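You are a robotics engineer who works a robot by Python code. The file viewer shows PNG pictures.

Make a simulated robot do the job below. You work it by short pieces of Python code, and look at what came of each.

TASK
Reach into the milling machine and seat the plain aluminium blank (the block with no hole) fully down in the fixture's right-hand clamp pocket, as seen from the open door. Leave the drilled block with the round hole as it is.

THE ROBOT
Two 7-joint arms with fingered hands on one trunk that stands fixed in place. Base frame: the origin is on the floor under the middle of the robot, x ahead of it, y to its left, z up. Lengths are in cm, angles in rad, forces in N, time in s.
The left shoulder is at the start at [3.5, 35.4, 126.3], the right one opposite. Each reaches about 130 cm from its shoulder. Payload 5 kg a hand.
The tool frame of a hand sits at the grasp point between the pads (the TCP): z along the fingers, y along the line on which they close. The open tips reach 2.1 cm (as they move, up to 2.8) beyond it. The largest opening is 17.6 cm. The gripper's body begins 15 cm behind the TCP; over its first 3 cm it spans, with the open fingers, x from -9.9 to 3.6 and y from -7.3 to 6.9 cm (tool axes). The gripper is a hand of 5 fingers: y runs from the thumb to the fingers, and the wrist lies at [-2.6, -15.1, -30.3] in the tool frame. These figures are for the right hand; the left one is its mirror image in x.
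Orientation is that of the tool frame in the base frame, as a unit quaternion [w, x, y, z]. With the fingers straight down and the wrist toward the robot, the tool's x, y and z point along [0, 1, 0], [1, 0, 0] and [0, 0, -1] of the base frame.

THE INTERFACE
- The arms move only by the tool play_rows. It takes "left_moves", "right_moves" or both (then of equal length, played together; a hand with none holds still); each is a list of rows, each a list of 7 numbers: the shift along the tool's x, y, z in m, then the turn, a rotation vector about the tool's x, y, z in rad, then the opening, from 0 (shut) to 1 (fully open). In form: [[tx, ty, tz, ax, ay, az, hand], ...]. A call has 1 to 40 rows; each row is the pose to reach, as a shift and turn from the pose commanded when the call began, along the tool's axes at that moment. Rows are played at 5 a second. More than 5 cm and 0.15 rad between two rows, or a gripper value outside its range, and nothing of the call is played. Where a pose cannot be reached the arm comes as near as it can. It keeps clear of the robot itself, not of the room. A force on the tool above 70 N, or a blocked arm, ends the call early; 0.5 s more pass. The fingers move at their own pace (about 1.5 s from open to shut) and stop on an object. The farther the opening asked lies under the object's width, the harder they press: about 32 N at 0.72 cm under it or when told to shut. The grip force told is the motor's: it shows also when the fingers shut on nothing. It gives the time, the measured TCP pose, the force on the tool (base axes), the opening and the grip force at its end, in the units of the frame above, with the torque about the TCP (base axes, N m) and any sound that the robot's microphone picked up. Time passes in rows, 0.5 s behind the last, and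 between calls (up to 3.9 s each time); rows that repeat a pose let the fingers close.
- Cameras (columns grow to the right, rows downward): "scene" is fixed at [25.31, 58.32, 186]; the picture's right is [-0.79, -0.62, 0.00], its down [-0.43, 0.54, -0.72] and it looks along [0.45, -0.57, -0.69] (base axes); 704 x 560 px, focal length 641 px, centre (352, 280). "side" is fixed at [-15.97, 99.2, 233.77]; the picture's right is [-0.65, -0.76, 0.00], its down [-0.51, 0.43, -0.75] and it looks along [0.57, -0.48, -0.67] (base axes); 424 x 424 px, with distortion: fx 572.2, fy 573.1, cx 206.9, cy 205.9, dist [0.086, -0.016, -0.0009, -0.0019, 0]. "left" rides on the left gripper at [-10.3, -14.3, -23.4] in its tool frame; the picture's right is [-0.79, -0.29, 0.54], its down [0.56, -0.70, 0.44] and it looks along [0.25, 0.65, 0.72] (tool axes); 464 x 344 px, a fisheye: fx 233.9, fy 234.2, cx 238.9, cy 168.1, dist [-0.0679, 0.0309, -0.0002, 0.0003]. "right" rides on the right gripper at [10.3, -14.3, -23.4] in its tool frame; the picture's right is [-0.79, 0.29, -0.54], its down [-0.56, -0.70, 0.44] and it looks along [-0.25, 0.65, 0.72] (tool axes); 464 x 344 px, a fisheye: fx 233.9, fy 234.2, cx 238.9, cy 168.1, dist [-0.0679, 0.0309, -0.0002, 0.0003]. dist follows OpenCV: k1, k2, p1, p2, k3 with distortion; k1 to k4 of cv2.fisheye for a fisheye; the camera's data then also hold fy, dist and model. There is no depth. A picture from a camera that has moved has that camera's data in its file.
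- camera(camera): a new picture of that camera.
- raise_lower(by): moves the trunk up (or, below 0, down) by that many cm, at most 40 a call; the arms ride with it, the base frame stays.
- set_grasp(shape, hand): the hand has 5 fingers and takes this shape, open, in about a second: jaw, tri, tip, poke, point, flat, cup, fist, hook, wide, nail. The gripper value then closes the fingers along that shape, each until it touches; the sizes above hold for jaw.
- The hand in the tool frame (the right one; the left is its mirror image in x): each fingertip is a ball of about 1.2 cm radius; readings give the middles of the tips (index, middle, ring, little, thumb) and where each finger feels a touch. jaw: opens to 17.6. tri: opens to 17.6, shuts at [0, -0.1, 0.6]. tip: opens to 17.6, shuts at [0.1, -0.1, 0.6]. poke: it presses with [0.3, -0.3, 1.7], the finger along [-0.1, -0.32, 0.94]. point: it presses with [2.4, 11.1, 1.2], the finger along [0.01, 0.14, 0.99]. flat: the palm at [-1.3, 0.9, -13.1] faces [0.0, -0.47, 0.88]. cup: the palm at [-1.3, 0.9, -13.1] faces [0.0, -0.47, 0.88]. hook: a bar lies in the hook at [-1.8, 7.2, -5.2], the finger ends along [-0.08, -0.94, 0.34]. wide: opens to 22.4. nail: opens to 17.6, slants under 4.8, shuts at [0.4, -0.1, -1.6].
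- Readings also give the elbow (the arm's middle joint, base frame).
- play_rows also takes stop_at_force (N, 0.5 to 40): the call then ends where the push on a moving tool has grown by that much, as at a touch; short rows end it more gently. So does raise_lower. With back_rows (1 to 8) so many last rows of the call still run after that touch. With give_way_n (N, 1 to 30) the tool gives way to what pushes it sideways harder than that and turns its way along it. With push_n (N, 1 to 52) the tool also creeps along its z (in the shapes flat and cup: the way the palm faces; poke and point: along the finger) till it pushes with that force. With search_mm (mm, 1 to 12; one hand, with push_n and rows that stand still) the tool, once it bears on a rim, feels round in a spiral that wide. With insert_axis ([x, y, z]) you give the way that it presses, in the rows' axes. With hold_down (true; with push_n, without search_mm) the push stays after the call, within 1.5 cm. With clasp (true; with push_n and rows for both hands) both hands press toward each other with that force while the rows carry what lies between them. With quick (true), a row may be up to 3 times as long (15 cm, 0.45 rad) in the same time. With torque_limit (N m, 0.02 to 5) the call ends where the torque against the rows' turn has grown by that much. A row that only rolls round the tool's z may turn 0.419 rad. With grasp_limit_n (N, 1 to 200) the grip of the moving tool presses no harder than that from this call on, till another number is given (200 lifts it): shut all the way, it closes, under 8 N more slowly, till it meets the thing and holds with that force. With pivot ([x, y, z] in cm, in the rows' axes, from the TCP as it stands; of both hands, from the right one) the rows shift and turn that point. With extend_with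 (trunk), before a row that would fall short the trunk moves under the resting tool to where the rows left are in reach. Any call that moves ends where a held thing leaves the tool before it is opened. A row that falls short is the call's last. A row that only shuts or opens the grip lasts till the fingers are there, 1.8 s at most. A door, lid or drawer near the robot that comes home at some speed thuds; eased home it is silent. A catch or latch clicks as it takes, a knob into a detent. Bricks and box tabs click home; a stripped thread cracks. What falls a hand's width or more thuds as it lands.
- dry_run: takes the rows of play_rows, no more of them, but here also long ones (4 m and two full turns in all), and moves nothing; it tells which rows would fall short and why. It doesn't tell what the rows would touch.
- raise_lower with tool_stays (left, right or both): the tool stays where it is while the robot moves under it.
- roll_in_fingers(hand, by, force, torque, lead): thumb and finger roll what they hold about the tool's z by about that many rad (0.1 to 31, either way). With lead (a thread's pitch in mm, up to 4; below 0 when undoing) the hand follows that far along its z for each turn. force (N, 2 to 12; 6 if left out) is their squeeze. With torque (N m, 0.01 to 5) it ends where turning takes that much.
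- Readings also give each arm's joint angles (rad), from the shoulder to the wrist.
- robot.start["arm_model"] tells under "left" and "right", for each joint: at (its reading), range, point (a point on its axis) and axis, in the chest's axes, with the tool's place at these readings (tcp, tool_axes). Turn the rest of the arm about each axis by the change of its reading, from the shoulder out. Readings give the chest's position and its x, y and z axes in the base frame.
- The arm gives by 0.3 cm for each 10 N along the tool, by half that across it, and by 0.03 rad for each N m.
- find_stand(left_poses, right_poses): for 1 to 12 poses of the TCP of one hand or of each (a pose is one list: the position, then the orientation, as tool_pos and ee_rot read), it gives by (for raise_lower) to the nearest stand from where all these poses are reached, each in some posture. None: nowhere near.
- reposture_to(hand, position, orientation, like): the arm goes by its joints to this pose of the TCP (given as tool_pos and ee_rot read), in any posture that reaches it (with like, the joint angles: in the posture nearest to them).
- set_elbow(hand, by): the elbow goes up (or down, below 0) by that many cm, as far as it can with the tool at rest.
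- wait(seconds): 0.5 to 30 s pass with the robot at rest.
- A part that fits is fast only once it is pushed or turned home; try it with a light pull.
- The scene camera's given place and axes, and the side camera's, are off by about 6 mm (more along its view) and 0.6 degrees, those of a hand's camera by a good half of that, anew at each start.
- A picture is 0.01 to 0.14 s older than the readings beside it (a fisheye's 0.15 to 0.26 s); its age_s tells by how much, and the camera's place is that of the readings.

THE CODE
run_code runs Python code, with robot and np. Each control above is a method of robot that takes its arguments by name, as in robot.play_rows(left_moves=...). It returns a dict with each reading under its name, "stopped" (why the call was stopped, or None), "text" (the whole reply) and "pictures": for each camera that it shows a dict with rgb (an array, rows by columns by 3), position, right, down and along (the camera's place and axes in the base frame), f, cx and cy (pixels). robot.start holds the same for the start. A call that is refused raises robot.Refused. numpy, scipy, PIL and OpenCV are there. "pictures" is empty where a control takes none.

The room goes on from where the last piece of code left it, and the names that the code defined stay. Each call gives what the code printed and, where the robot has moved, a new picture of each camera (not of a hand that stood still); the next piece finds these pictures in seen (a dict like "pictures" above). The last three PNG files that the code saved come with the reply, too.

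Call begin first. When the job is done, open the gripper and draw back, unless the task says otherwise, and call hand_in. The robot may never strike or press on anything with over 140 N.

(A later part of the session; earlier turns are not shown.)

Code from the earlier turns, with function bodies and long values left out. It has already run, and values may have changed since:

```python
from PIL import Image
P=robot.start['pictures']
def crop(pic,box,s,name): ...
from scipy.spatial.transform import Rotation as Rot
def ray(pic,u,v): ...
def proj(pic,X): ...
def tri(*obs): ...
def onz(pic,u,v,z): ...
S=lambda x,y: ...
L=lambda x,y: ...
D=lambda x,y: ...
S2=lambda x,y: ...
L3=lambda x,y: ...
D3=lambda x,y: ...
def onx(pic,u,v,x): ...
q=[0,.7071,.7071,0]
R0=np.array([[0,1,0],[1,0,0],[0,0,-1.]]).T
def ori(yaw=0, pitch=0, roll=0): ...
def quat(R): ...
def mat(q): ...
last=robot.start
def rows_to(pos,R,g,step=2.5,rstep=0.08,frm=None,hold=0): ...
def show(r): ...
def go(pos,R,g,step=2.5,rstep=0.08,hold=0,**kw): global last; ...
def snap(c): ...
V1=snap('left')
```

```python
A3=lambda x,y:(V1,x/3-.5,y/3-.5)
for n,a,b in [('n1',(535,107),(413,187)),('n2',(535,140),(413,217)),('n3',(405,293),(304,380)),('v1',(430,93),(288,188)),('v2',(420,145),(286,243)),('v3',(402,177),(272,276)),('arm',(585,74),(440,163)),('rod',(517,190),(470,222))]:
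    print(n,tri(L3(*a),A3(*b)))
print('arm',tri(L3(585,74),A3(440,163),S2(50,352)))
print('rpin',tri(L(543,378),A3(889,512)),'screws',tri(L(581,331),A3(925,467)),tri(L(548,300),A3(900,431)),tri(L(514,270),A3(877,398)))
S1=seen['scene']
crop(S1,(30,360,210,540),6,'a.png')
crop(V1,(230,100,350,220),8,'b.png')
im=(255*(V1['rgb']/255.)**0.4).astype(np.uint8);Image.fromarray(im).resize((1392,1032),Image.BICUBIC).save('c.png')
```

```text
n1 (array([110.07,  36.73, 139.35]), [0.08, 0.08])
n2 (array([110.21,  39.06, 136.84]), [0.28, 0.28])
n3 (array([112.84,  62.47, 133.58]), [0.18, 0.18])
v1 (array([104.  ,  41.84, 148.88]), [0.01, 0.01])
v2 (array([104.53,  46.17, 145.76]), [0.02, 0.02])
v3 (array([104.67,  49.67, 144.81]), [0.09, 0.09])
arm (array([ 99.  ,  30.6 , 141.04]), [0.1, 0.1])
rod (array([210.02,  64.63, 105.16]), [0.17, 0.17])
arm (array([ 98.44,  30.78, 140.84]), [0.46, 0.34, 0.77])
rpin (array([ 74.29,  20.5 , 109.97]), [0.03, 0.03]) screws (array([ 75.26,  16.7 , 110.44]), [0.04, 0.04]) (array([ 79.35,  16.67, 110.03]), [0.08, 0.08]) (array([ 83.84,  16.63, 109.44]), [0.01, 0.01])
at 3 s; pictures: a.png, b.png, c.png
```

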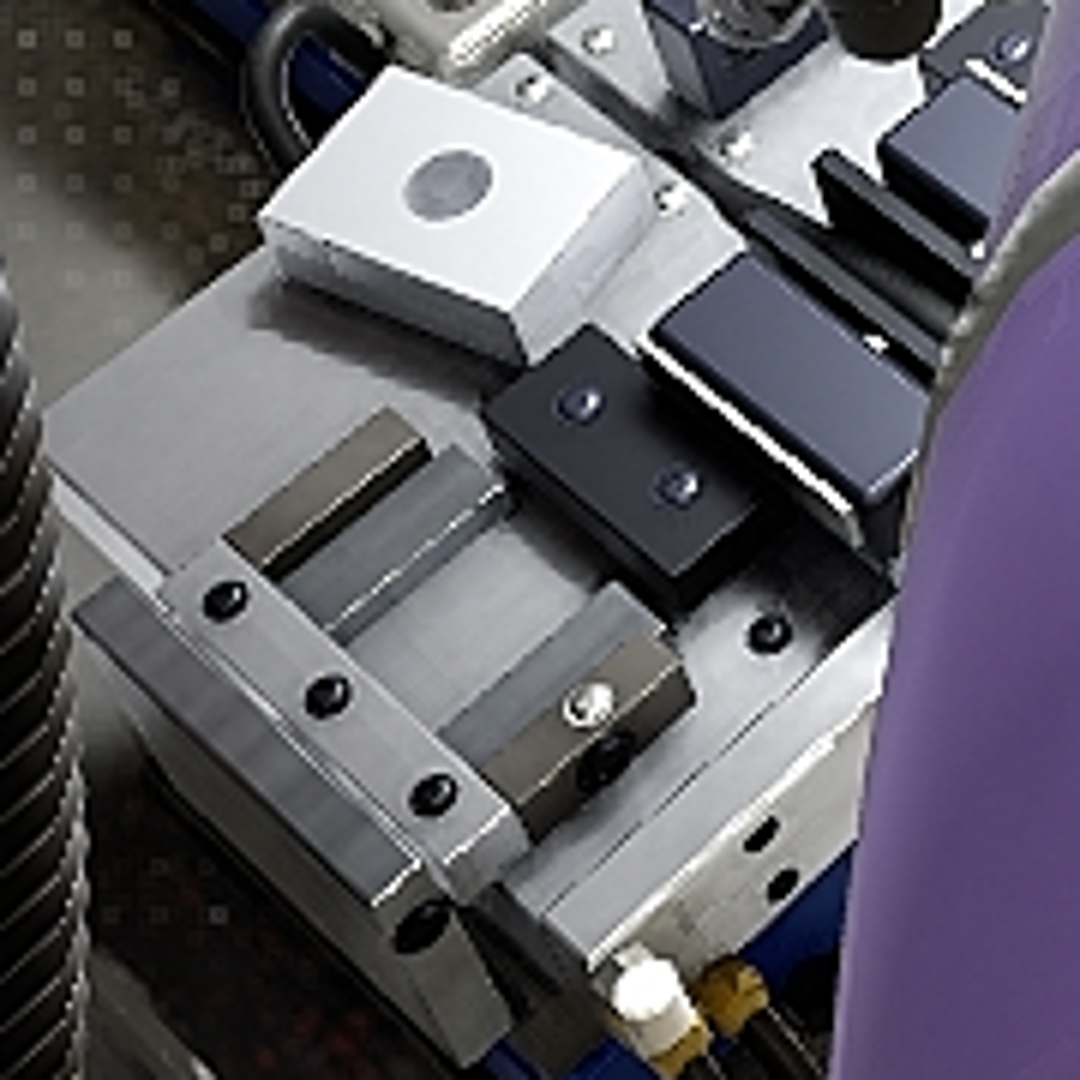

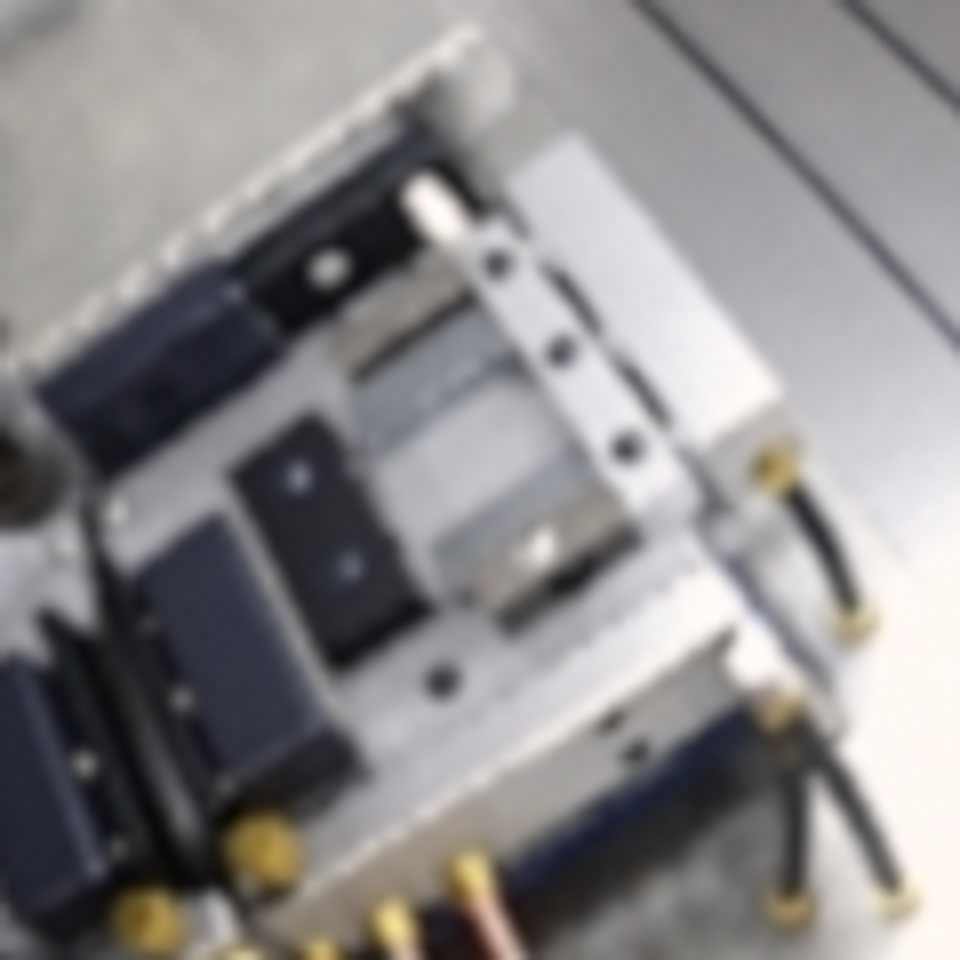

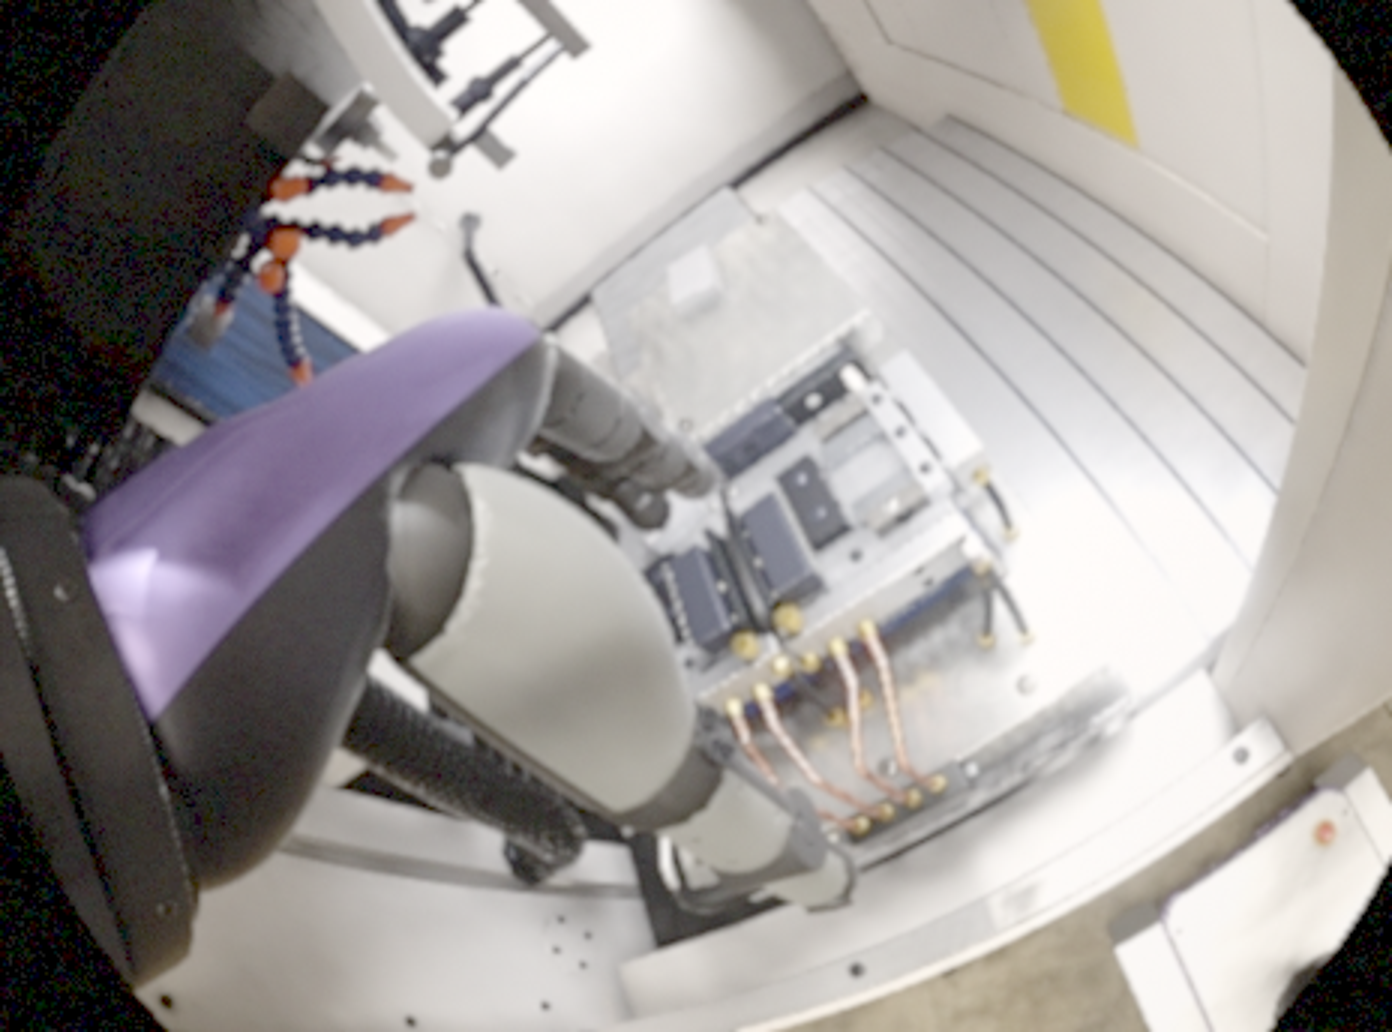

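```python
for n,a,b in [('rodend',(192,258),(553,40)),('tab',(102,378),(505,160)),('tool',(160,237),(540,45)),('plate',(45,320),(440,135))]:
    print(n,tri(S2(*a),A3(*b)))
last=robot.set_grasp(shape='tip',hand='left'); print(last['left_fingertips'])
go([74,30,119],ori(),0.6)
print(last['left_fingertips'])
V2=snap('left')
Image.fromarray(V2['rgb']).resize((1392,1032),Image.BICUBIC).save('a.png')
```

```text
rodend (array([ 99.71,  19.08, 141.58]), [0.83, 0.83])
tab (array([ 99.9 ,  27.81, 136.58]), [0.8, 0.8])
tool (array([102.41,  19.76, 141.94]), [0.31, 0.31])
plate (array([100.06,  29.75, 141.88]), [0.68, 0.68])
[[-0.04, 9.83, 0.45], [1.6, -0.61, -7.43], [4.35, -1.31, -9.26], [6.42, -1.56, -9.73], [-0.05, -10.13, 0.4]]
{'stopped': None, 'tool_pos': [74.05, 29.94, 119.22], 'ee_rot': [0.002, 0.707, 0.707, -0.002], 'force': [-0.4, -1.0, 0.9], 'ft_torque': [-0.03, -0.12, 0.01], 'finger_gap': 10.49, 'grasp_force': 0.0, 'elbow': [26.79, 67.43, 156.86], 'joint angles': [-0.539, 2.393, 0.864, 1.988, 1.595, -1.033, 1.152], 'chest position': [3.1, -0.01, 126.37]}
  > left joints allow a turn about the tool's z of: [2.269, -0.873]
[[0.07, 6.53, 0.72], [1.47, -0.7, -8.22], [4.34, -1.22, -9.71], [6.31, -1.32, -10.75], [-0.04, -6.56, 0.46]]
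at 5 s; pictures: scene, left, side, a.png
```

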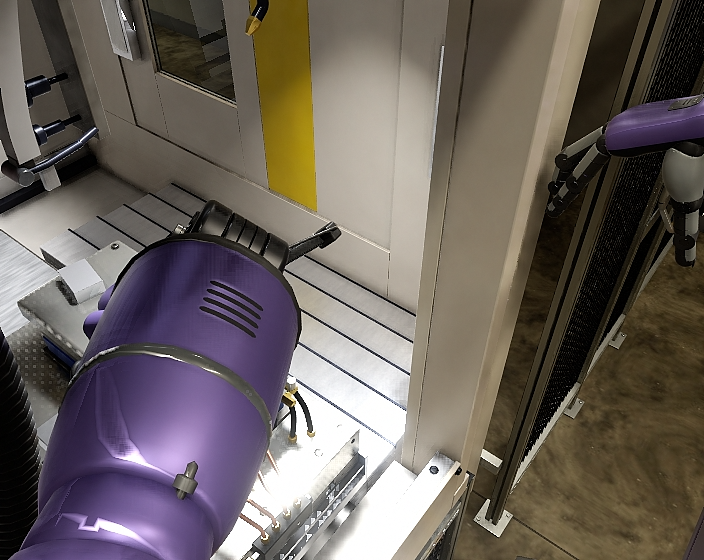

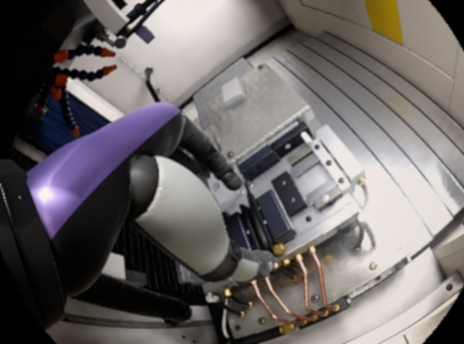

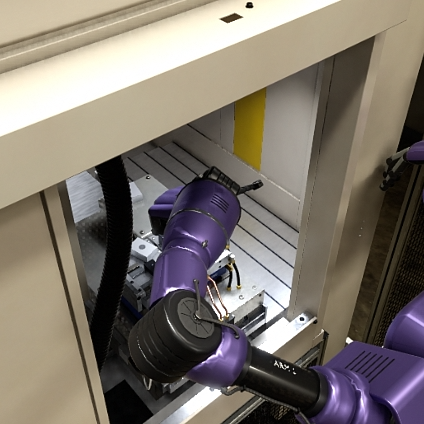

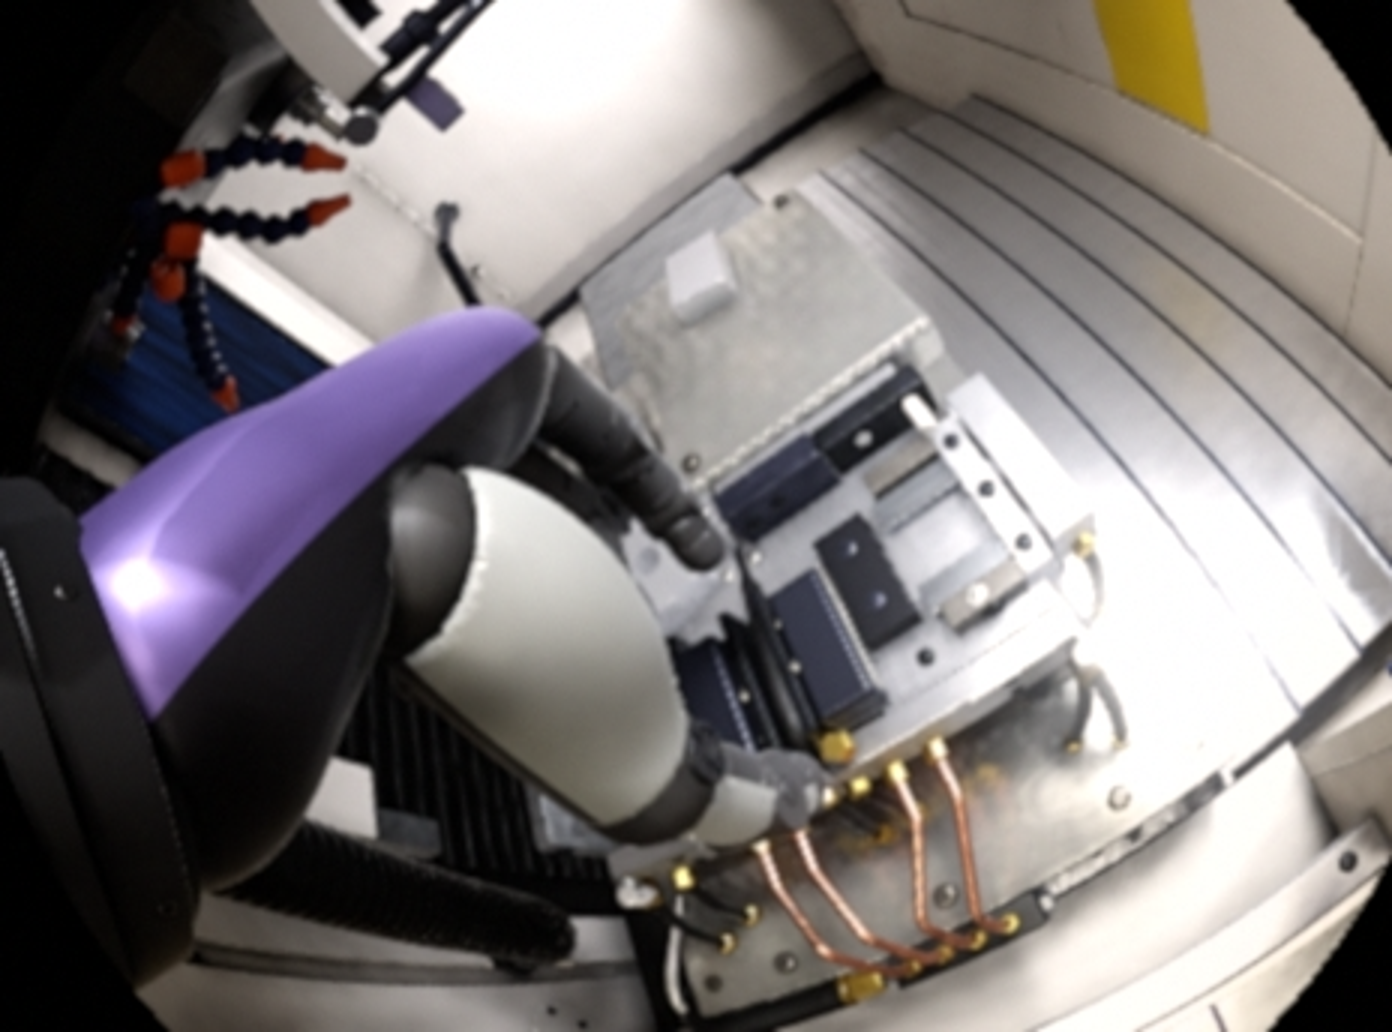

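```python
def gam(pic,g=0.4,s=3): return Image.fromarray((255*(pic['rgb']/255.)**g).astype(np.uint8)).resize((pic['rgb'].shape[1]*s,pic['rgb'].shape[0]*s),Image.BICUBIC)
from PIL import ImageDraw
hp=[(330,480),(350,560),(358,640),(346,800),(320,920),(295,1020)]
for pic,name in [(P['left'],'a.png'),(V2,'b.png'),(V1,'c.png')]:
    im=gam(pic);d=ImageDraw.Draw(im)
    for x,col in [(55,'red'),(62,'yellow'),(69,'lime'),(76,'cyan')]:
        pts=proj(pic,[onx(*D3(*p),x) for p in hp])*3+1.5
        d.line([tuple(p) for p in pts],fill=col,width=2)
        for p in pts: d.ellipse([p[0]-4,p[1]-4,p[0]+4,p[1]+4],outline=col)
    im.save(name)
for x in (55,62,69,76): print([onx(*D3(*p),x).tolist() for p in hp])
```

```text
[[55.0, 61.1, 174.0], [55.0, 60.6, 167.7], [55.0, 60.8, 161.3], [55.0, 63.3, 148.4], [55.0, 66.7, 138.5], [55.0, 69.9, 129.9]]
[[62.0, 57.4, 168.1], [62.0, 56.8, 161.2], [62.0, 57.0, 154.2], [62.0, 59.8, 140.0], [62.0, 63.4, 129.2], [62.0, 67.0, 119.7]]
[[69.0, 53.6, 162.2], [69.0, 53.0, 154.7], [69.0, 53.2, 147.1], [69.0, 56.2, 131.6], [69.0, 60.2, 119.8], [69.0, 64.1, 109.4]]
[[76.0, 49.9, 156.3], [76.0, 49.2, 148.2], [76.0, 49.4, 139.9], [76.0, 52.7, 123.2], [76.0, 57.0, 110.4], [76.0, 61.2, 99.2]]
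at 5 s; pictures: a.png, b.png, c.png
```

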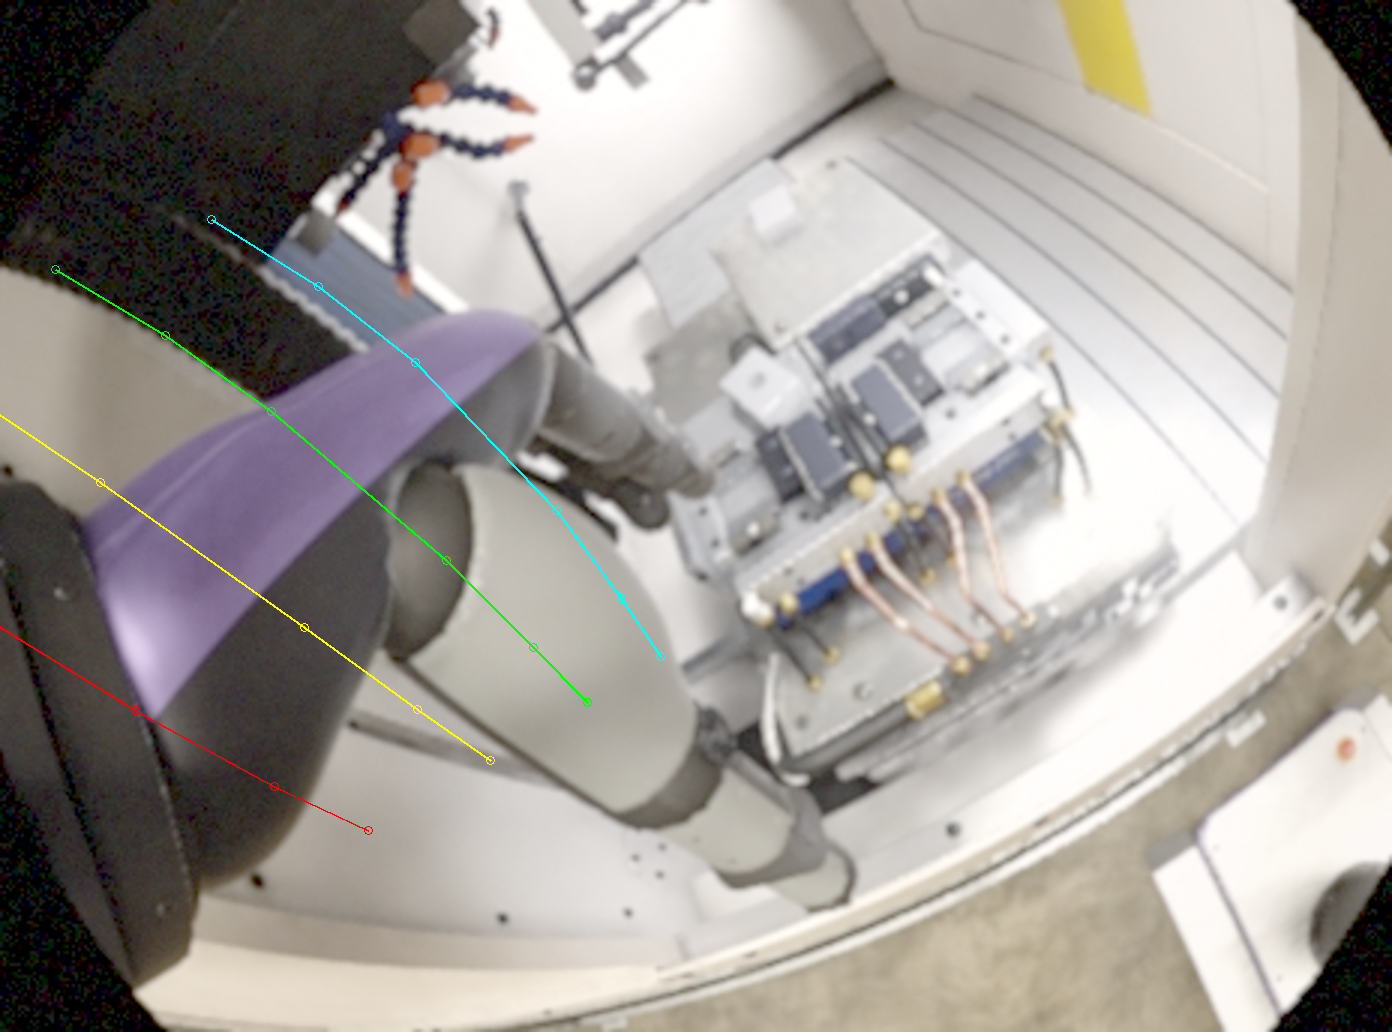

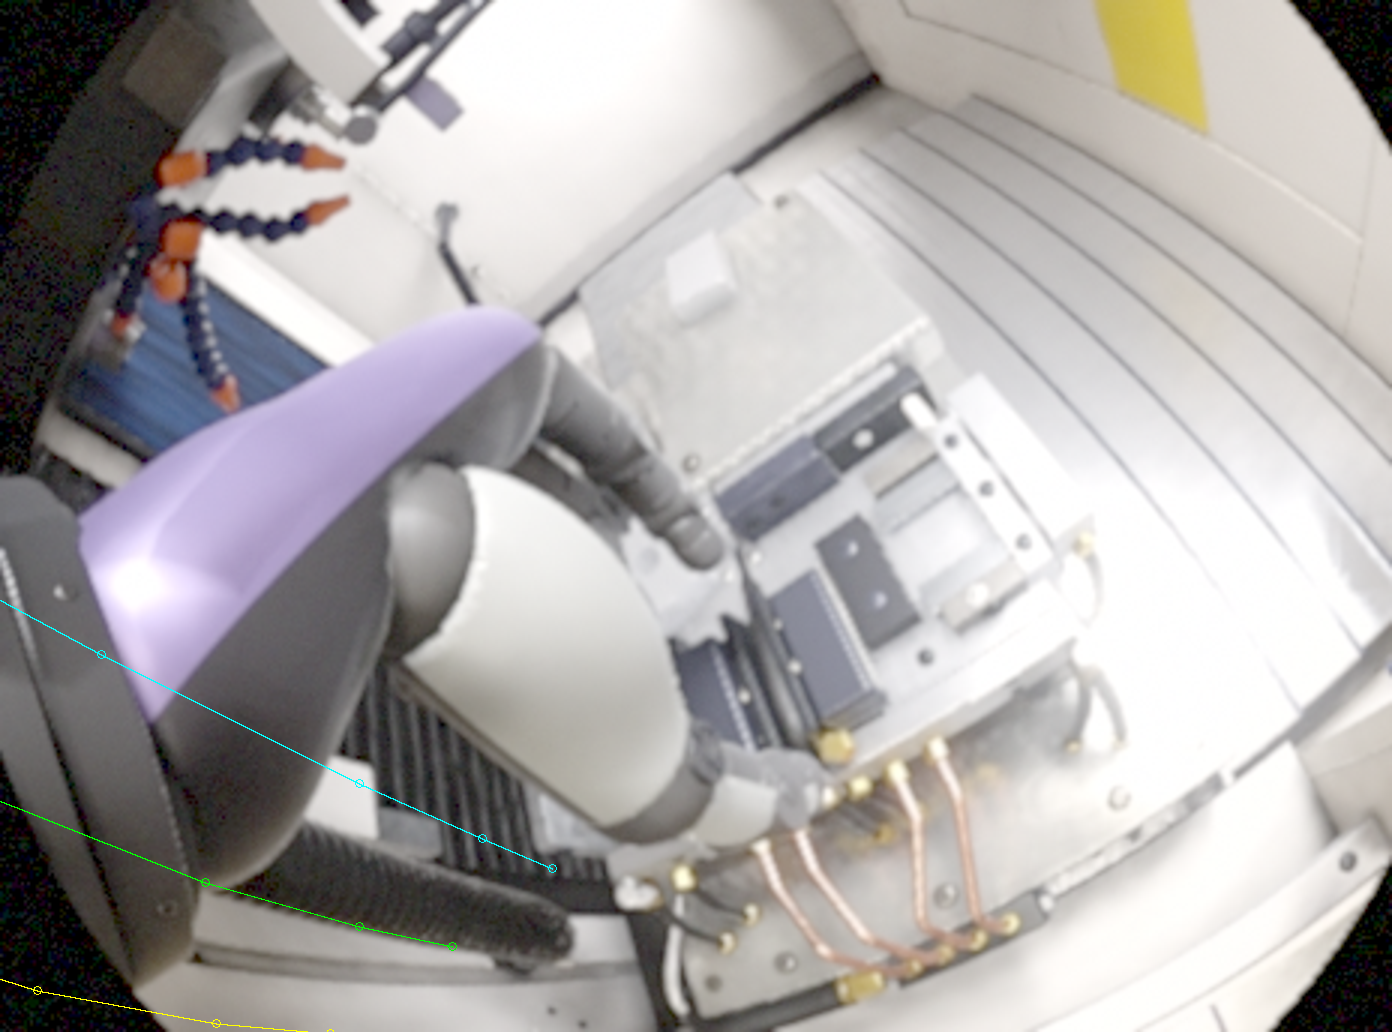

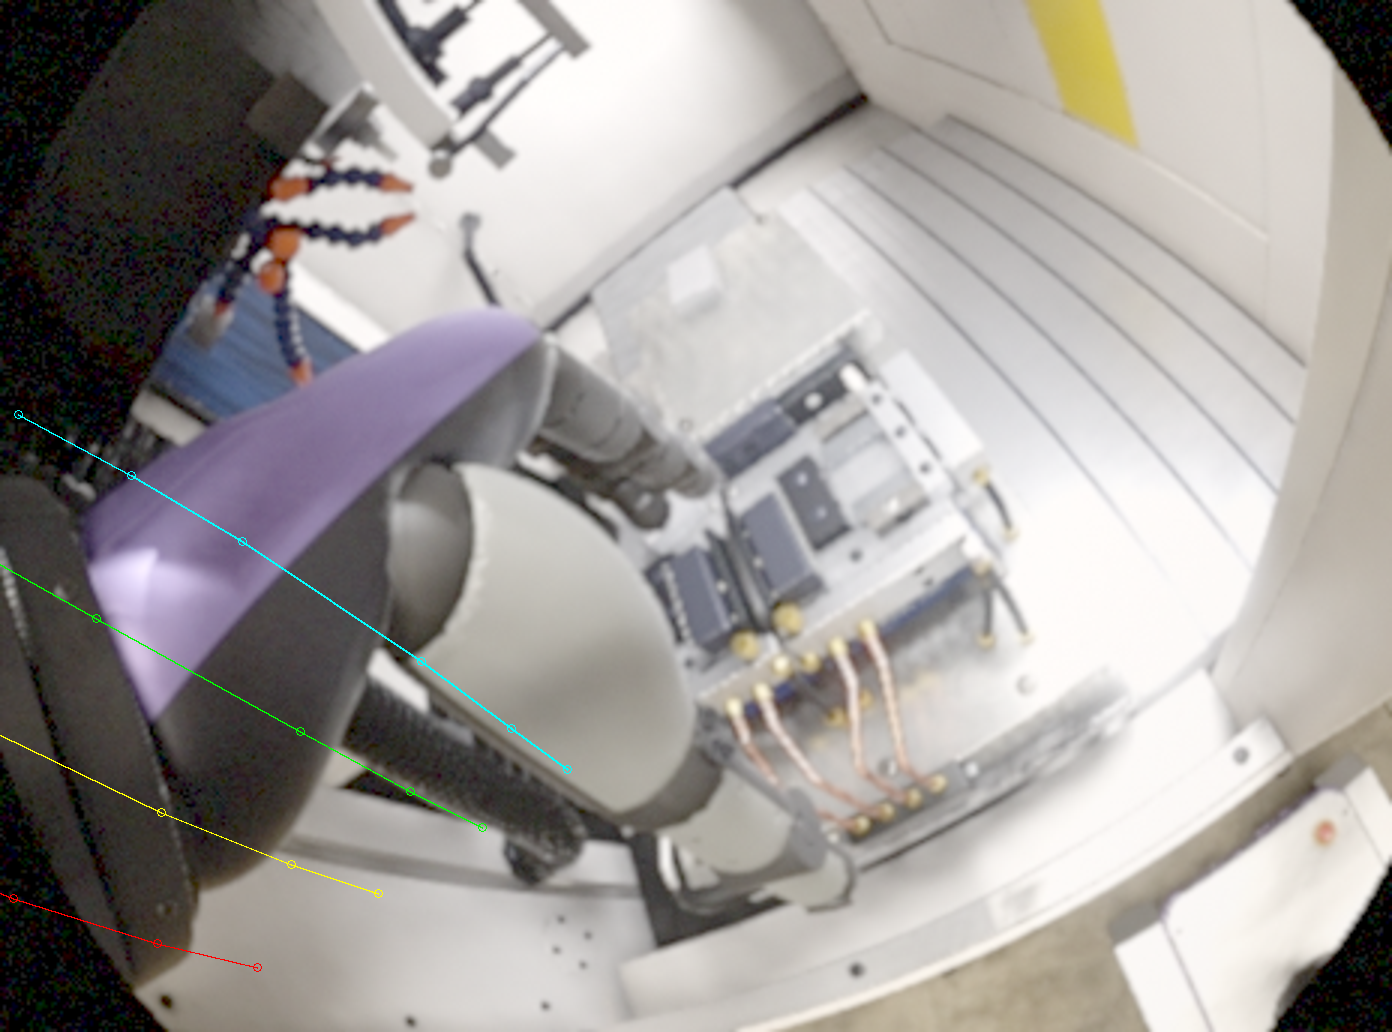

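```python
go([84,30,118],ori(),0.6)
V3=snap('left')
go([80,22,118],ori(),0.6)
V4=snap('left')
for V,n in [(V2,'a.png'),(V3,'b.png'),(V4,'c.png')]:
    u,v=proj(V,[79.5,20.5,109])[0].round().astype(int); print(u-60,v-60)
    crop(V,(u-60,v-60,u+60,v+60),8,n)
```

```text
{'stopped': None, 'tool_pos': [84.09, 30.07, 117.9], 'ee_rot': [0.001, 0.708, 0.706, 0.002], 'force': [-1.1, 0.5, 0.4], 'ft_torque': [-0.03, -0.03, -0.03], 'finger_gap': 10.52, 'grasp_force': 0.1, 'elbow': [33.77, 64.23, 153.89], 'joint angles': [-0.712, 2.466, 0.935, 1.747, 1.587, -1.011, 1.028], 'chest position': [3.29, -0.02, 126.34]}
  > left joints allow a turn about the tool's z of: [1.571, -0.698]
{'stopped': None, 'tool_pos': [79.93, 21.91, 118.1], 'ee_rot': [0.0, 0.706, 0.708, 0.004], 'force': [-0.5, -1.5, -0.5], 'ft_torque': [0.04, -0.01, -0.01], 'finger_gap': 10.52, 'grasp_force': 0.0, 'elbow': [35.36, 61.14, 155.17], 'joint angles': [-0.731, 2.538, 1.03, 1.833, 1.539, -1.093, 1.208], 'chest position': [3.27, -0.03, 126.29]}
  > left joints allow a turn about the tool's z of: [1.571, -0.349]
250 118
280 165
223 171
at 9 s; pictures: scene, left, side, a.png, b.png, c.png
```

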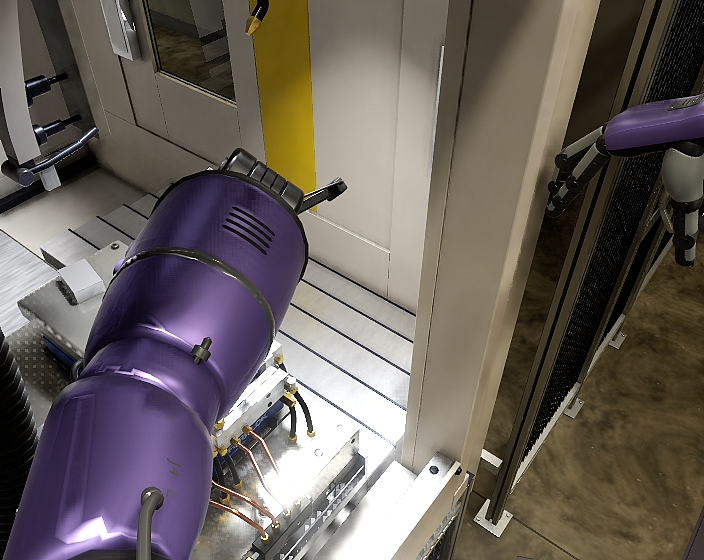

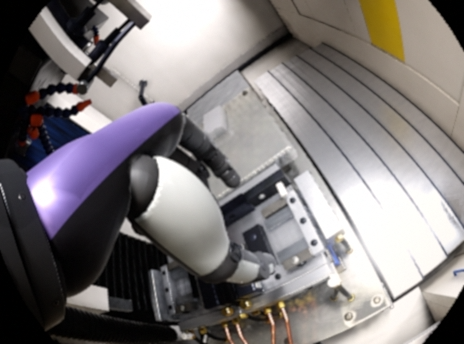

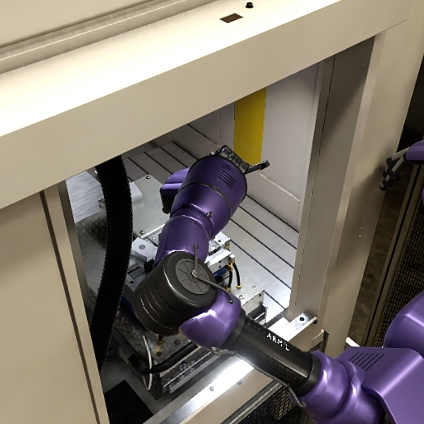

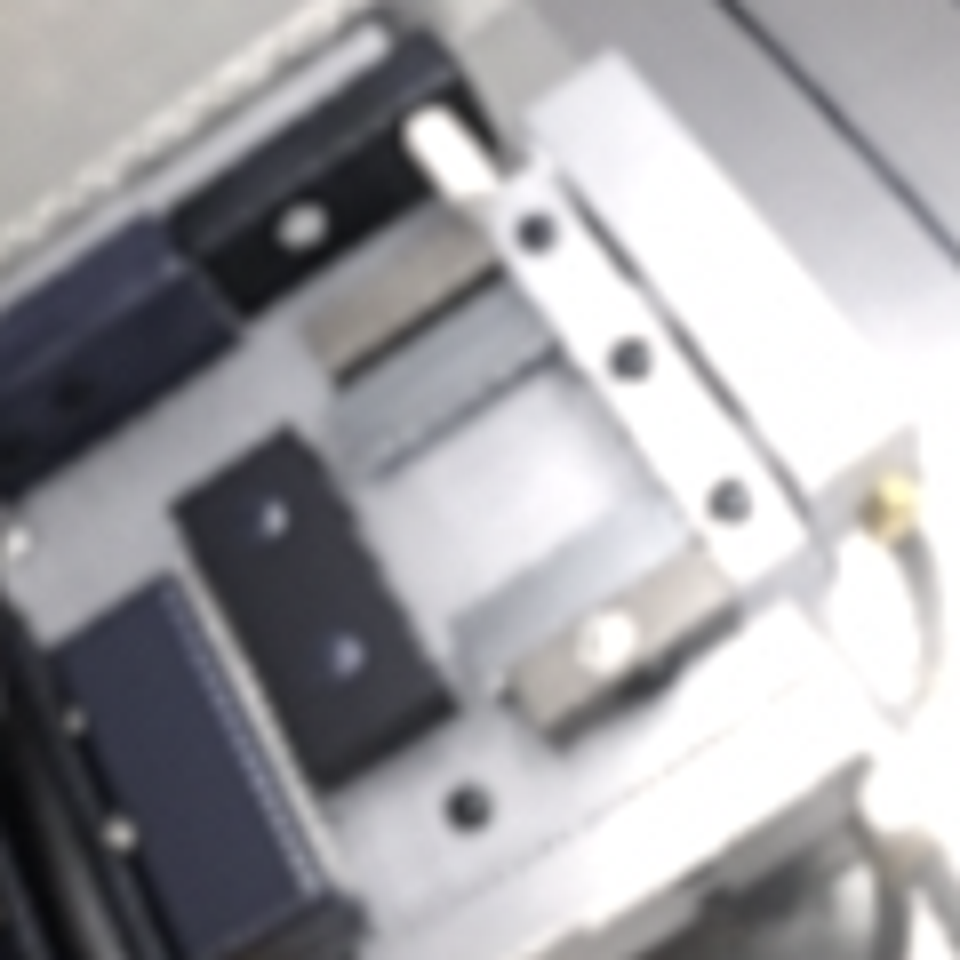

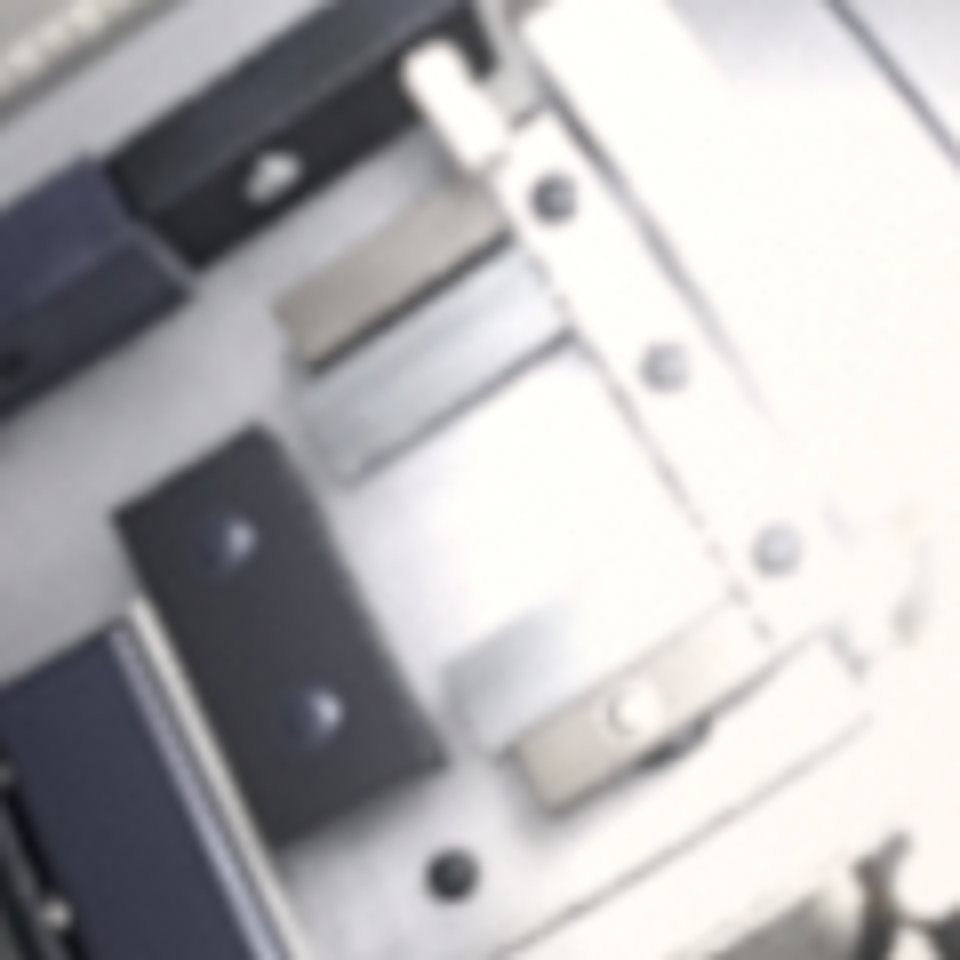

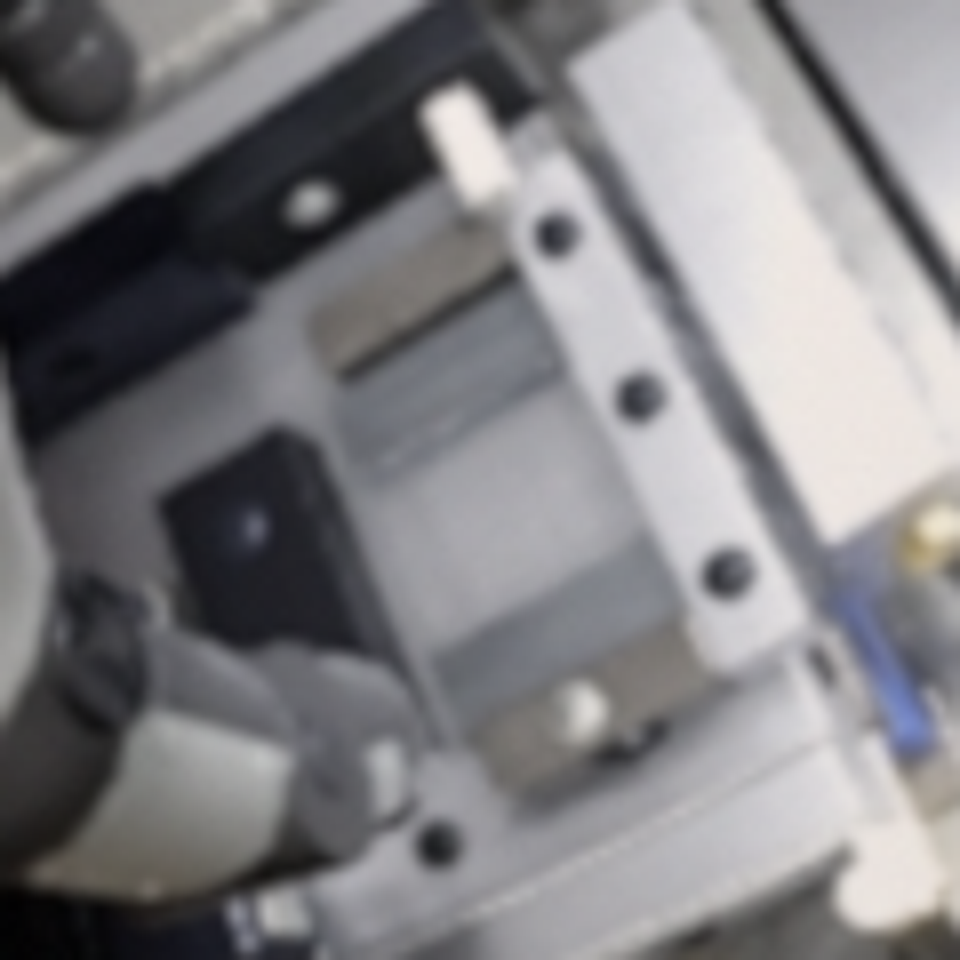

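```python
C2=lambda x,y:(V2,250+x/8-.5,118+y/8-.5)
C3=lambda x,y:(V3,280+x/8-.5,165+y/8-.5)
C4=lambda x,y:(V4,223+x/8-.5,171+y/8-.5)
C1=lambda x,y:(V1,230+x/8-.5,100+y/8-.5)
F={'screwA':[C1(497,264),C2(535,232),C3(553,198),C4(555,234)],
'screwB':[C1(561,351),C2(629,359),C3(665,367),C4(640,398)],
'screwC':[C1(626,448),C2(729,502),C3(777,550),C4(729,575)],
'pin':[C1(540,547),C2(605,640),C3(632,708),C4(580,710)],
'basescrew':[C1(441,680),C2(466,806),C3(452,875),C4(437,845)],
'jaw far left':[C1(228,468),C2(170,505),C3(110,515),C4(158,497)],
'jaw far right':[C1(312,412),C2(288,427),C3(258,422),C4(280,428)],
'jaw near right':[C2(440,680),C3(448,765)],
'rear stop near-left top':[C1(352,372),C2(335,375),C3(305,367),C4(338,370)],
'rear stop far-left top':[C2(303,330),C3(272,305),C4(307,322)],
'rear stop near-left bot':[C2(340,392),C3(312,381),C4(343,384)],
'front stop far left':[C2(500,675),C3(508,745),C4(472,738)],
'front stop near left':[C2(545,730),C3(553,810),C4(510,795)],
'front pad far left':[C2(450,620),C3(443,668),C4(432,665)],
'whitebar':[C2(425,118),C3(428,52),C4(445,95)],
'blackbar screw':[C1(326,268),C2(302,224),C3(272,175),C4(310,202)],
}
for k,o in F.items(): print(k,*tri(*o))
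S6=lambda x,y:(S1,30+x/6-.5,360+y/6-.5)
for k,p in {'rs':[(222,535),(388,407),(428,445),(262,572)],'fs':[(480,768),(650,630),(683,660),(512,800)],'rail':[(215,540),(510,805),(445,865),(160,585)],'jaw':[(482,405),(588,322),(755,505),(675,578)],'screws':[(224,600),(327,696),(433,793)]}.items():
    print(k,[onz(*S6(*q),109.5)[:2].tolist() for q in p])
```

```text
screwA [ 82.44  16.75 111.01] [0.03, 0.15, 0.08, 0.15]
screwB [ 78.66  16.73 110.96] [0.02, 0.13, 0.09, 0.15]
screwC [ 74.87  16.73 110.95] [0.05, 0.1, 0.08, 0.16]
pin [ 74.04  20.06 110.79] [0.07, 0.09, 0.06, 0.11]
basescrew [ 73.36  24.06 109.26] [0.01, 0.09, 0.06, 0.12]
jaw far left [ 82.1   26.33 110.88] [0.08, 0.1, 0.12, 0.13]
jaw far right [ 82.13  23.36 110.76] [0.05, 0.12, 0.05, 0.14]
jaw near right [ 74.73  23.02 112.08] [0.0, 0.0]
rear stop near-left top [ 82.74  21.97 110.45] [0.09, 0.15, 0.2, 0.16]
rear stop far-left top [ 83.86  22.02 110.91] [0.15, 0.09, 0.2]
rear stop near-left bot [ 82.58  22.1  110.1 ] [0.13, 0.11, 0.14]
front stop far left [ 74.6   22.11 110.84] [0.1, 0.09, 0.19]
front stop near left [ 73.29  21.93 110.57] [0.08, 0.08, 0.12]
front pad far left [ 76.48  22.5  110.24] [0.12, 0.12, 0.23]
whitebar [ 85.66  17.23 112.22] [0.14, 0.07, 0.17]
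blackbar screw [ 85.9   20.82 111.33] [0.08, 0.2, 0.06, 0.15]
rs [[84.53, 45.44], [84.44, 41.08], [82.85, 41.13], [83.01, 45.43]]
fs [[75.24, 45.35], [75.03, 40.99], [73.87, 41.01], [74.09, 45.38]]
rail [[84.55, 45.61], [74.03, 45.48], [73.99, 47.16], [84.52, 47.03]]
jaw [[82.77, 39.7], [82.7, 36.75], [75.7, 37.51], [75.63, 39.82]]
screws [[83.07, 46.37], [79.27, 46.36], [75.55, 46.32]]
at 9 s; pictures: none, as the robot has not moved
```

```python
from scipy.optimize import least_squares
AM=robot.start['arm_model']['left']
q0=np.array(AM['at']);PT=np.array(AM['point']);AX=np.array(AM['axis']);AX/=np.linalg.norm(AX,axis=1)[:,None];RG=np.array(AM['range'])
def fk(q,st=None):
    st=st or last
    Cp=np.array(st['chest position']);Cr=np.array(st['chest axes']).T
    R=np.eye(3);t=np.zeros(3);pts=[]
    for i in range(7):
        pts.append(R@PT[i]+t)
        Ri=Rot.from_rotvec(AX[i]*(q[i]-q0[i])).as_matrix()
        t=t+R@(PT[i]-Ri@PT[i]);R=R@Ri
    pts.append(R@np.array(AM['tcp'])+t)
    return np.array(pts)@Cr.T+Cp, Cr@R@np.array(AM['tool_axes']).T
pts,R=fk(last['left_joint angles']);print(pts.round(1),R.round(3),last['left_tool_pos'],last['left_elbow'])
def ik(pos,R,qi,elbow=None,we=0.02,st=None):
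    def f(q):
        p,Rq=fk(q,st)
        e=[p[-1]-pos,30*Rot.from_matrix(R.T@Rq).as_rotvec()]
        e.append(we*(p[3]-elbow) if elbow is not None else 0.05*(q-qi))
        return np.concatenate(e)
    s=least_squares(f,np.clip(qi,RG[:,0]+.031,RG[:,1]-.031),bounds=(RG[:,0]+.03,RG[:,1]-.03))
    return s.x,np.linalg.norm(s.fun[:6])
def oriA(yaw,phi,tilt=0):
    # side grasp, thumb left, fingers leaning forward by phi, block long axis at yaw
    return Rot.from_euler('z',yaw,degrees=True).as_matrix()@Rot.from_euler('x',tilt,degrees=True).as_matrix()@Rot.from_euler('y',-phi,degrees=True).as_matrix()@ori(-90)
rng=np.random.default_rng(0)
def sols(pos,R,elbow,n=14):
    out=[]
    for i in range(n):
        q,e=ik(np.array(pos,float),R,rng.uniform(RG[:,0],RG[:,1]),np.array(elbow,float))
        if e<0.3 and not any(np.abs(q-o).max()<.2 for o in out): out.append(q)
    return out
for name,pos,R,el in [('pickA45',[110,25,111],oriA(-11,45),[45,40,150]),('pickA55',[110,25,111],oriA(-11,55),[45,40,150]),('placeA45',[78.6,20.4,113],oriA(0,45),[30,55,155]),('poke25',[115,24,111],ori(-11,28),[45,45,140]),('place0',[78.6,20.4,113],ori(),[35,55,150])]:
    print(name)
    for q in sols(pos,R,el):
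        p,_=fk(q);print('  ',q.round(2),'elbow',p[3].round(0),'wrist',p[5].round(0))
```

```text
[[  3.5  26.8 126.2]
 [  3.5  35.4 126.2]
 [ 12.2  43.9 134.9]
 [ 35.3  61.1 155.1]
 [ 45.9  50.2 154.6]
 [ 62.6  24.3 149.1]
 [ 66.   24.3 144.8]
 [ 78.2  21.8 119.1]] [[-0.001  1.     0.019]
 [ 1.     0.     0.007]
 [ 0.007  0.019 -1.   ]] [79.93, 21.91, 118.1] [35.36, 61.14, 155.17]
pickA45
   [ 2.04  0.33 -2.54  0.82  0.27  0.82  0.78] elbow [ 49.  49. 143.] wrist [ 94.  44. 134.]
   [ 2.04 -0.14  2.54  0.82 -1.5  -1.24 -2.7 ] elbow [ 50.  31. 143.] wrist [ 94.  44. 134.]
   [ 1.9   0.44 -2.07  0.82  2.83 -0.83 -2.11] elbow [ 49.  54. 137.] wrist [ 94.  44. 134.]
pickA55
   [ 2.08 -0.19  2.54  1.03  1.86  1.22  0.13] elbow [ 49.  28. 145.] wrist [ 90.  44. 131.]
   [ 1.89  0.56 -2.01  1.03  2.83 -0.6  -2.26] elbow [ 47.  59. 136.] wrist [ 90.  44. 131.]
   [ 2.08  0.41 -2.54  1.03  0.47  0.62  0.45] elbow [ 47.  53. 144.] wrist [ 90.  44. 131.]
   [ 2.08  0.41 -2.54  1.03 -2.67 -0.62 -2.69] elbow [ 47.  53. 144.] wrist [ 90.  44. 131.]
   [ 1.29 -0.2   0.64  1.03 -2.83  1.64  0.88] elbow [ 51.  27. 112.] wrist [ 90.  44. 131.]
placeA45
   [-0.53  2.54  0.5   2.04  2.36 -0.03 -1.19] elbow [ 29.  62. 159.] wrist [ 59.  35. 136.]
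   [-0.53  2.54  0.5   2.04 -0.78  0.03  1.94] elbow [ 29.  62. 159.] wrist [ 59.  35. 136.]
   [ 2.55  0.69 -2.54  2.04 -1.45  0.13  2.56] elbow [ 30.  65. 156.] wrist [ 59.  35. 136.]
   [ 2.55  0.69 -2.54  2.04  1.69 -0.13 -0.58] elbow [ 30.  65. 156.] wrist [ 59.  35. 136.]
poke25
   [ 2.08  0.33 -2.42  1.12  1.08 -0.26  1.33] elbow [ 48.  49. 145.] wrist [ 88.  32. 131.]
   [ 2.12 -0.37  2.54  1.12  2.13  0.5   1.56] elbow [ 47.  19. 146.] wrist [ 89.  32. 131.]
   [ 2.08  0.33 -2.42  1.12 -2.06  0.26 -1.81] elbow [ 48.  49. 145.] wrist [ 88.  32. 131.]
place0
   [ 2.36  0.57 -2.16  1.85  1.48 -1.03  1.29] elbow [ 37.  60. 154.] wrist [ 64.  23. 143.]
   [-0.86  2.54  1.08  1.85 -1.71  1.1  -1.86] elbow [ 39.  61. 151.] wrist [ 64.  23. 143.]
   [-0.86  2.54  1.08  1.85  1.43 -1.1   1.28] elbow [ 39.  61. 151.] wrist [ 64.  23. 143.]
   [ 2.36  0.57 -2.16  1.85 -1.66  1.03 -1.85] elbow [ 37.  60. 154.] wrist [ 64.  23. 143.]
at 9 s; pictures: none, as the robot has not moved
```

```python
_fk=fk
def fk(q,st=None):
    p,R=_fk(q,st);p[-1]+=R@np.array([0,1.75,0.8]);return p,R
print(fk(robot.start['left_joint angles'],robot.start)[0][-1],fk(last['left_joint angles'])[0][-1])
go([66,28,123],ori(),0.6)
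go([48,42,124],ori(),0.6)
print(fk(last['left_joint angles'])[0][-1])
for sh in ('hook','poke','tri'):
    last=robot.set_grasp(shape=sh,hand='left'); print(sh,last['left_fingertips'],last['left_finger_gap'],last['left_tool_pos'])
    Image.fromarray(snap('left')['rgb']).resize((928,688)).save(sh+'.png')
```

```text
[ 52.92619158  39.81851781 130.41793882] [ 79.9687074   21.85215867 118.38292251]
{'stopped': None, 'tool_pos': [66.11, 28.16, 123.02], 'ee_rot': [0.006, 0.707, 0.707, -0.001], 'force': [0.7, 0.0, -0.3], 'ft_torque': [-0.04, 0.05, 0.01], 'finger_gap': 10.53, 'grasp_force': 0.0, 'elbow': [24.78, 70.44, 154.75], 'joint angles': [-0.525, 2.3, 1.044, 2.128, 1.609, -1.215, 1.229], 'chest position': [3.3, 0.08, 126.28]}
  > left joints allow a turn about the tool's z of: [2.618, -1.047]
  > the right forearm leant on something, up to 13 N
{'stopped': None, 'tool_pos': [47.97, 41.91, 124.25], 'ee_rot': [0.002, 0.709, 0.705, -0.003], 'force': [-1.2, 0.7, 0.2], 'ft_torque': [-0.06, 0.02, 0.0], 'finger_gap': 10.53, 'grasp_force': 0.0, 'elbow': [9.87, 83.4, 140.15], 'joint angles': [-0.243, 1.808, 1.07, 2.426, 1.738, -1.524, 1.054], 'chest position': [3.2, 0.07, 126.56]}
  > left joints allow a turn about the tool's z of: [3.84, -2.094]
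[ 47.90365401  42.01312107 124.2288364 ]
hook [[-1.38, 5.9, -2.87], [1.87, 6.64, -1.83], [5.0, 5.9, -2.35], [8.34, 4.37, -4.86], [-8.58, 8.42, -7.29]] 4.0 [47.93, 41.92, 124.23]
poke [[-0.22, 1.14, 0.79], [1.52, -0.69, -7.35], [4.5, -1.33, -9.15], [6.8, -1.51, -9.98], [-1.63, -0.07, -6.79]] 0.0 [47.87, 41.92, 124.3]
tri [[-1.36, 9.06, 0.79], [1.65, 9.09, 0.86], [4.43, -1.32, -9.67], [6.36, -1.41, -10.78], [0.0, -9.6, 0.49]] 16.29 [47.92, 41.95, 124.31]
at 18 s; pictures: scene, left, side, hook.png, poke.png, tri.png
```

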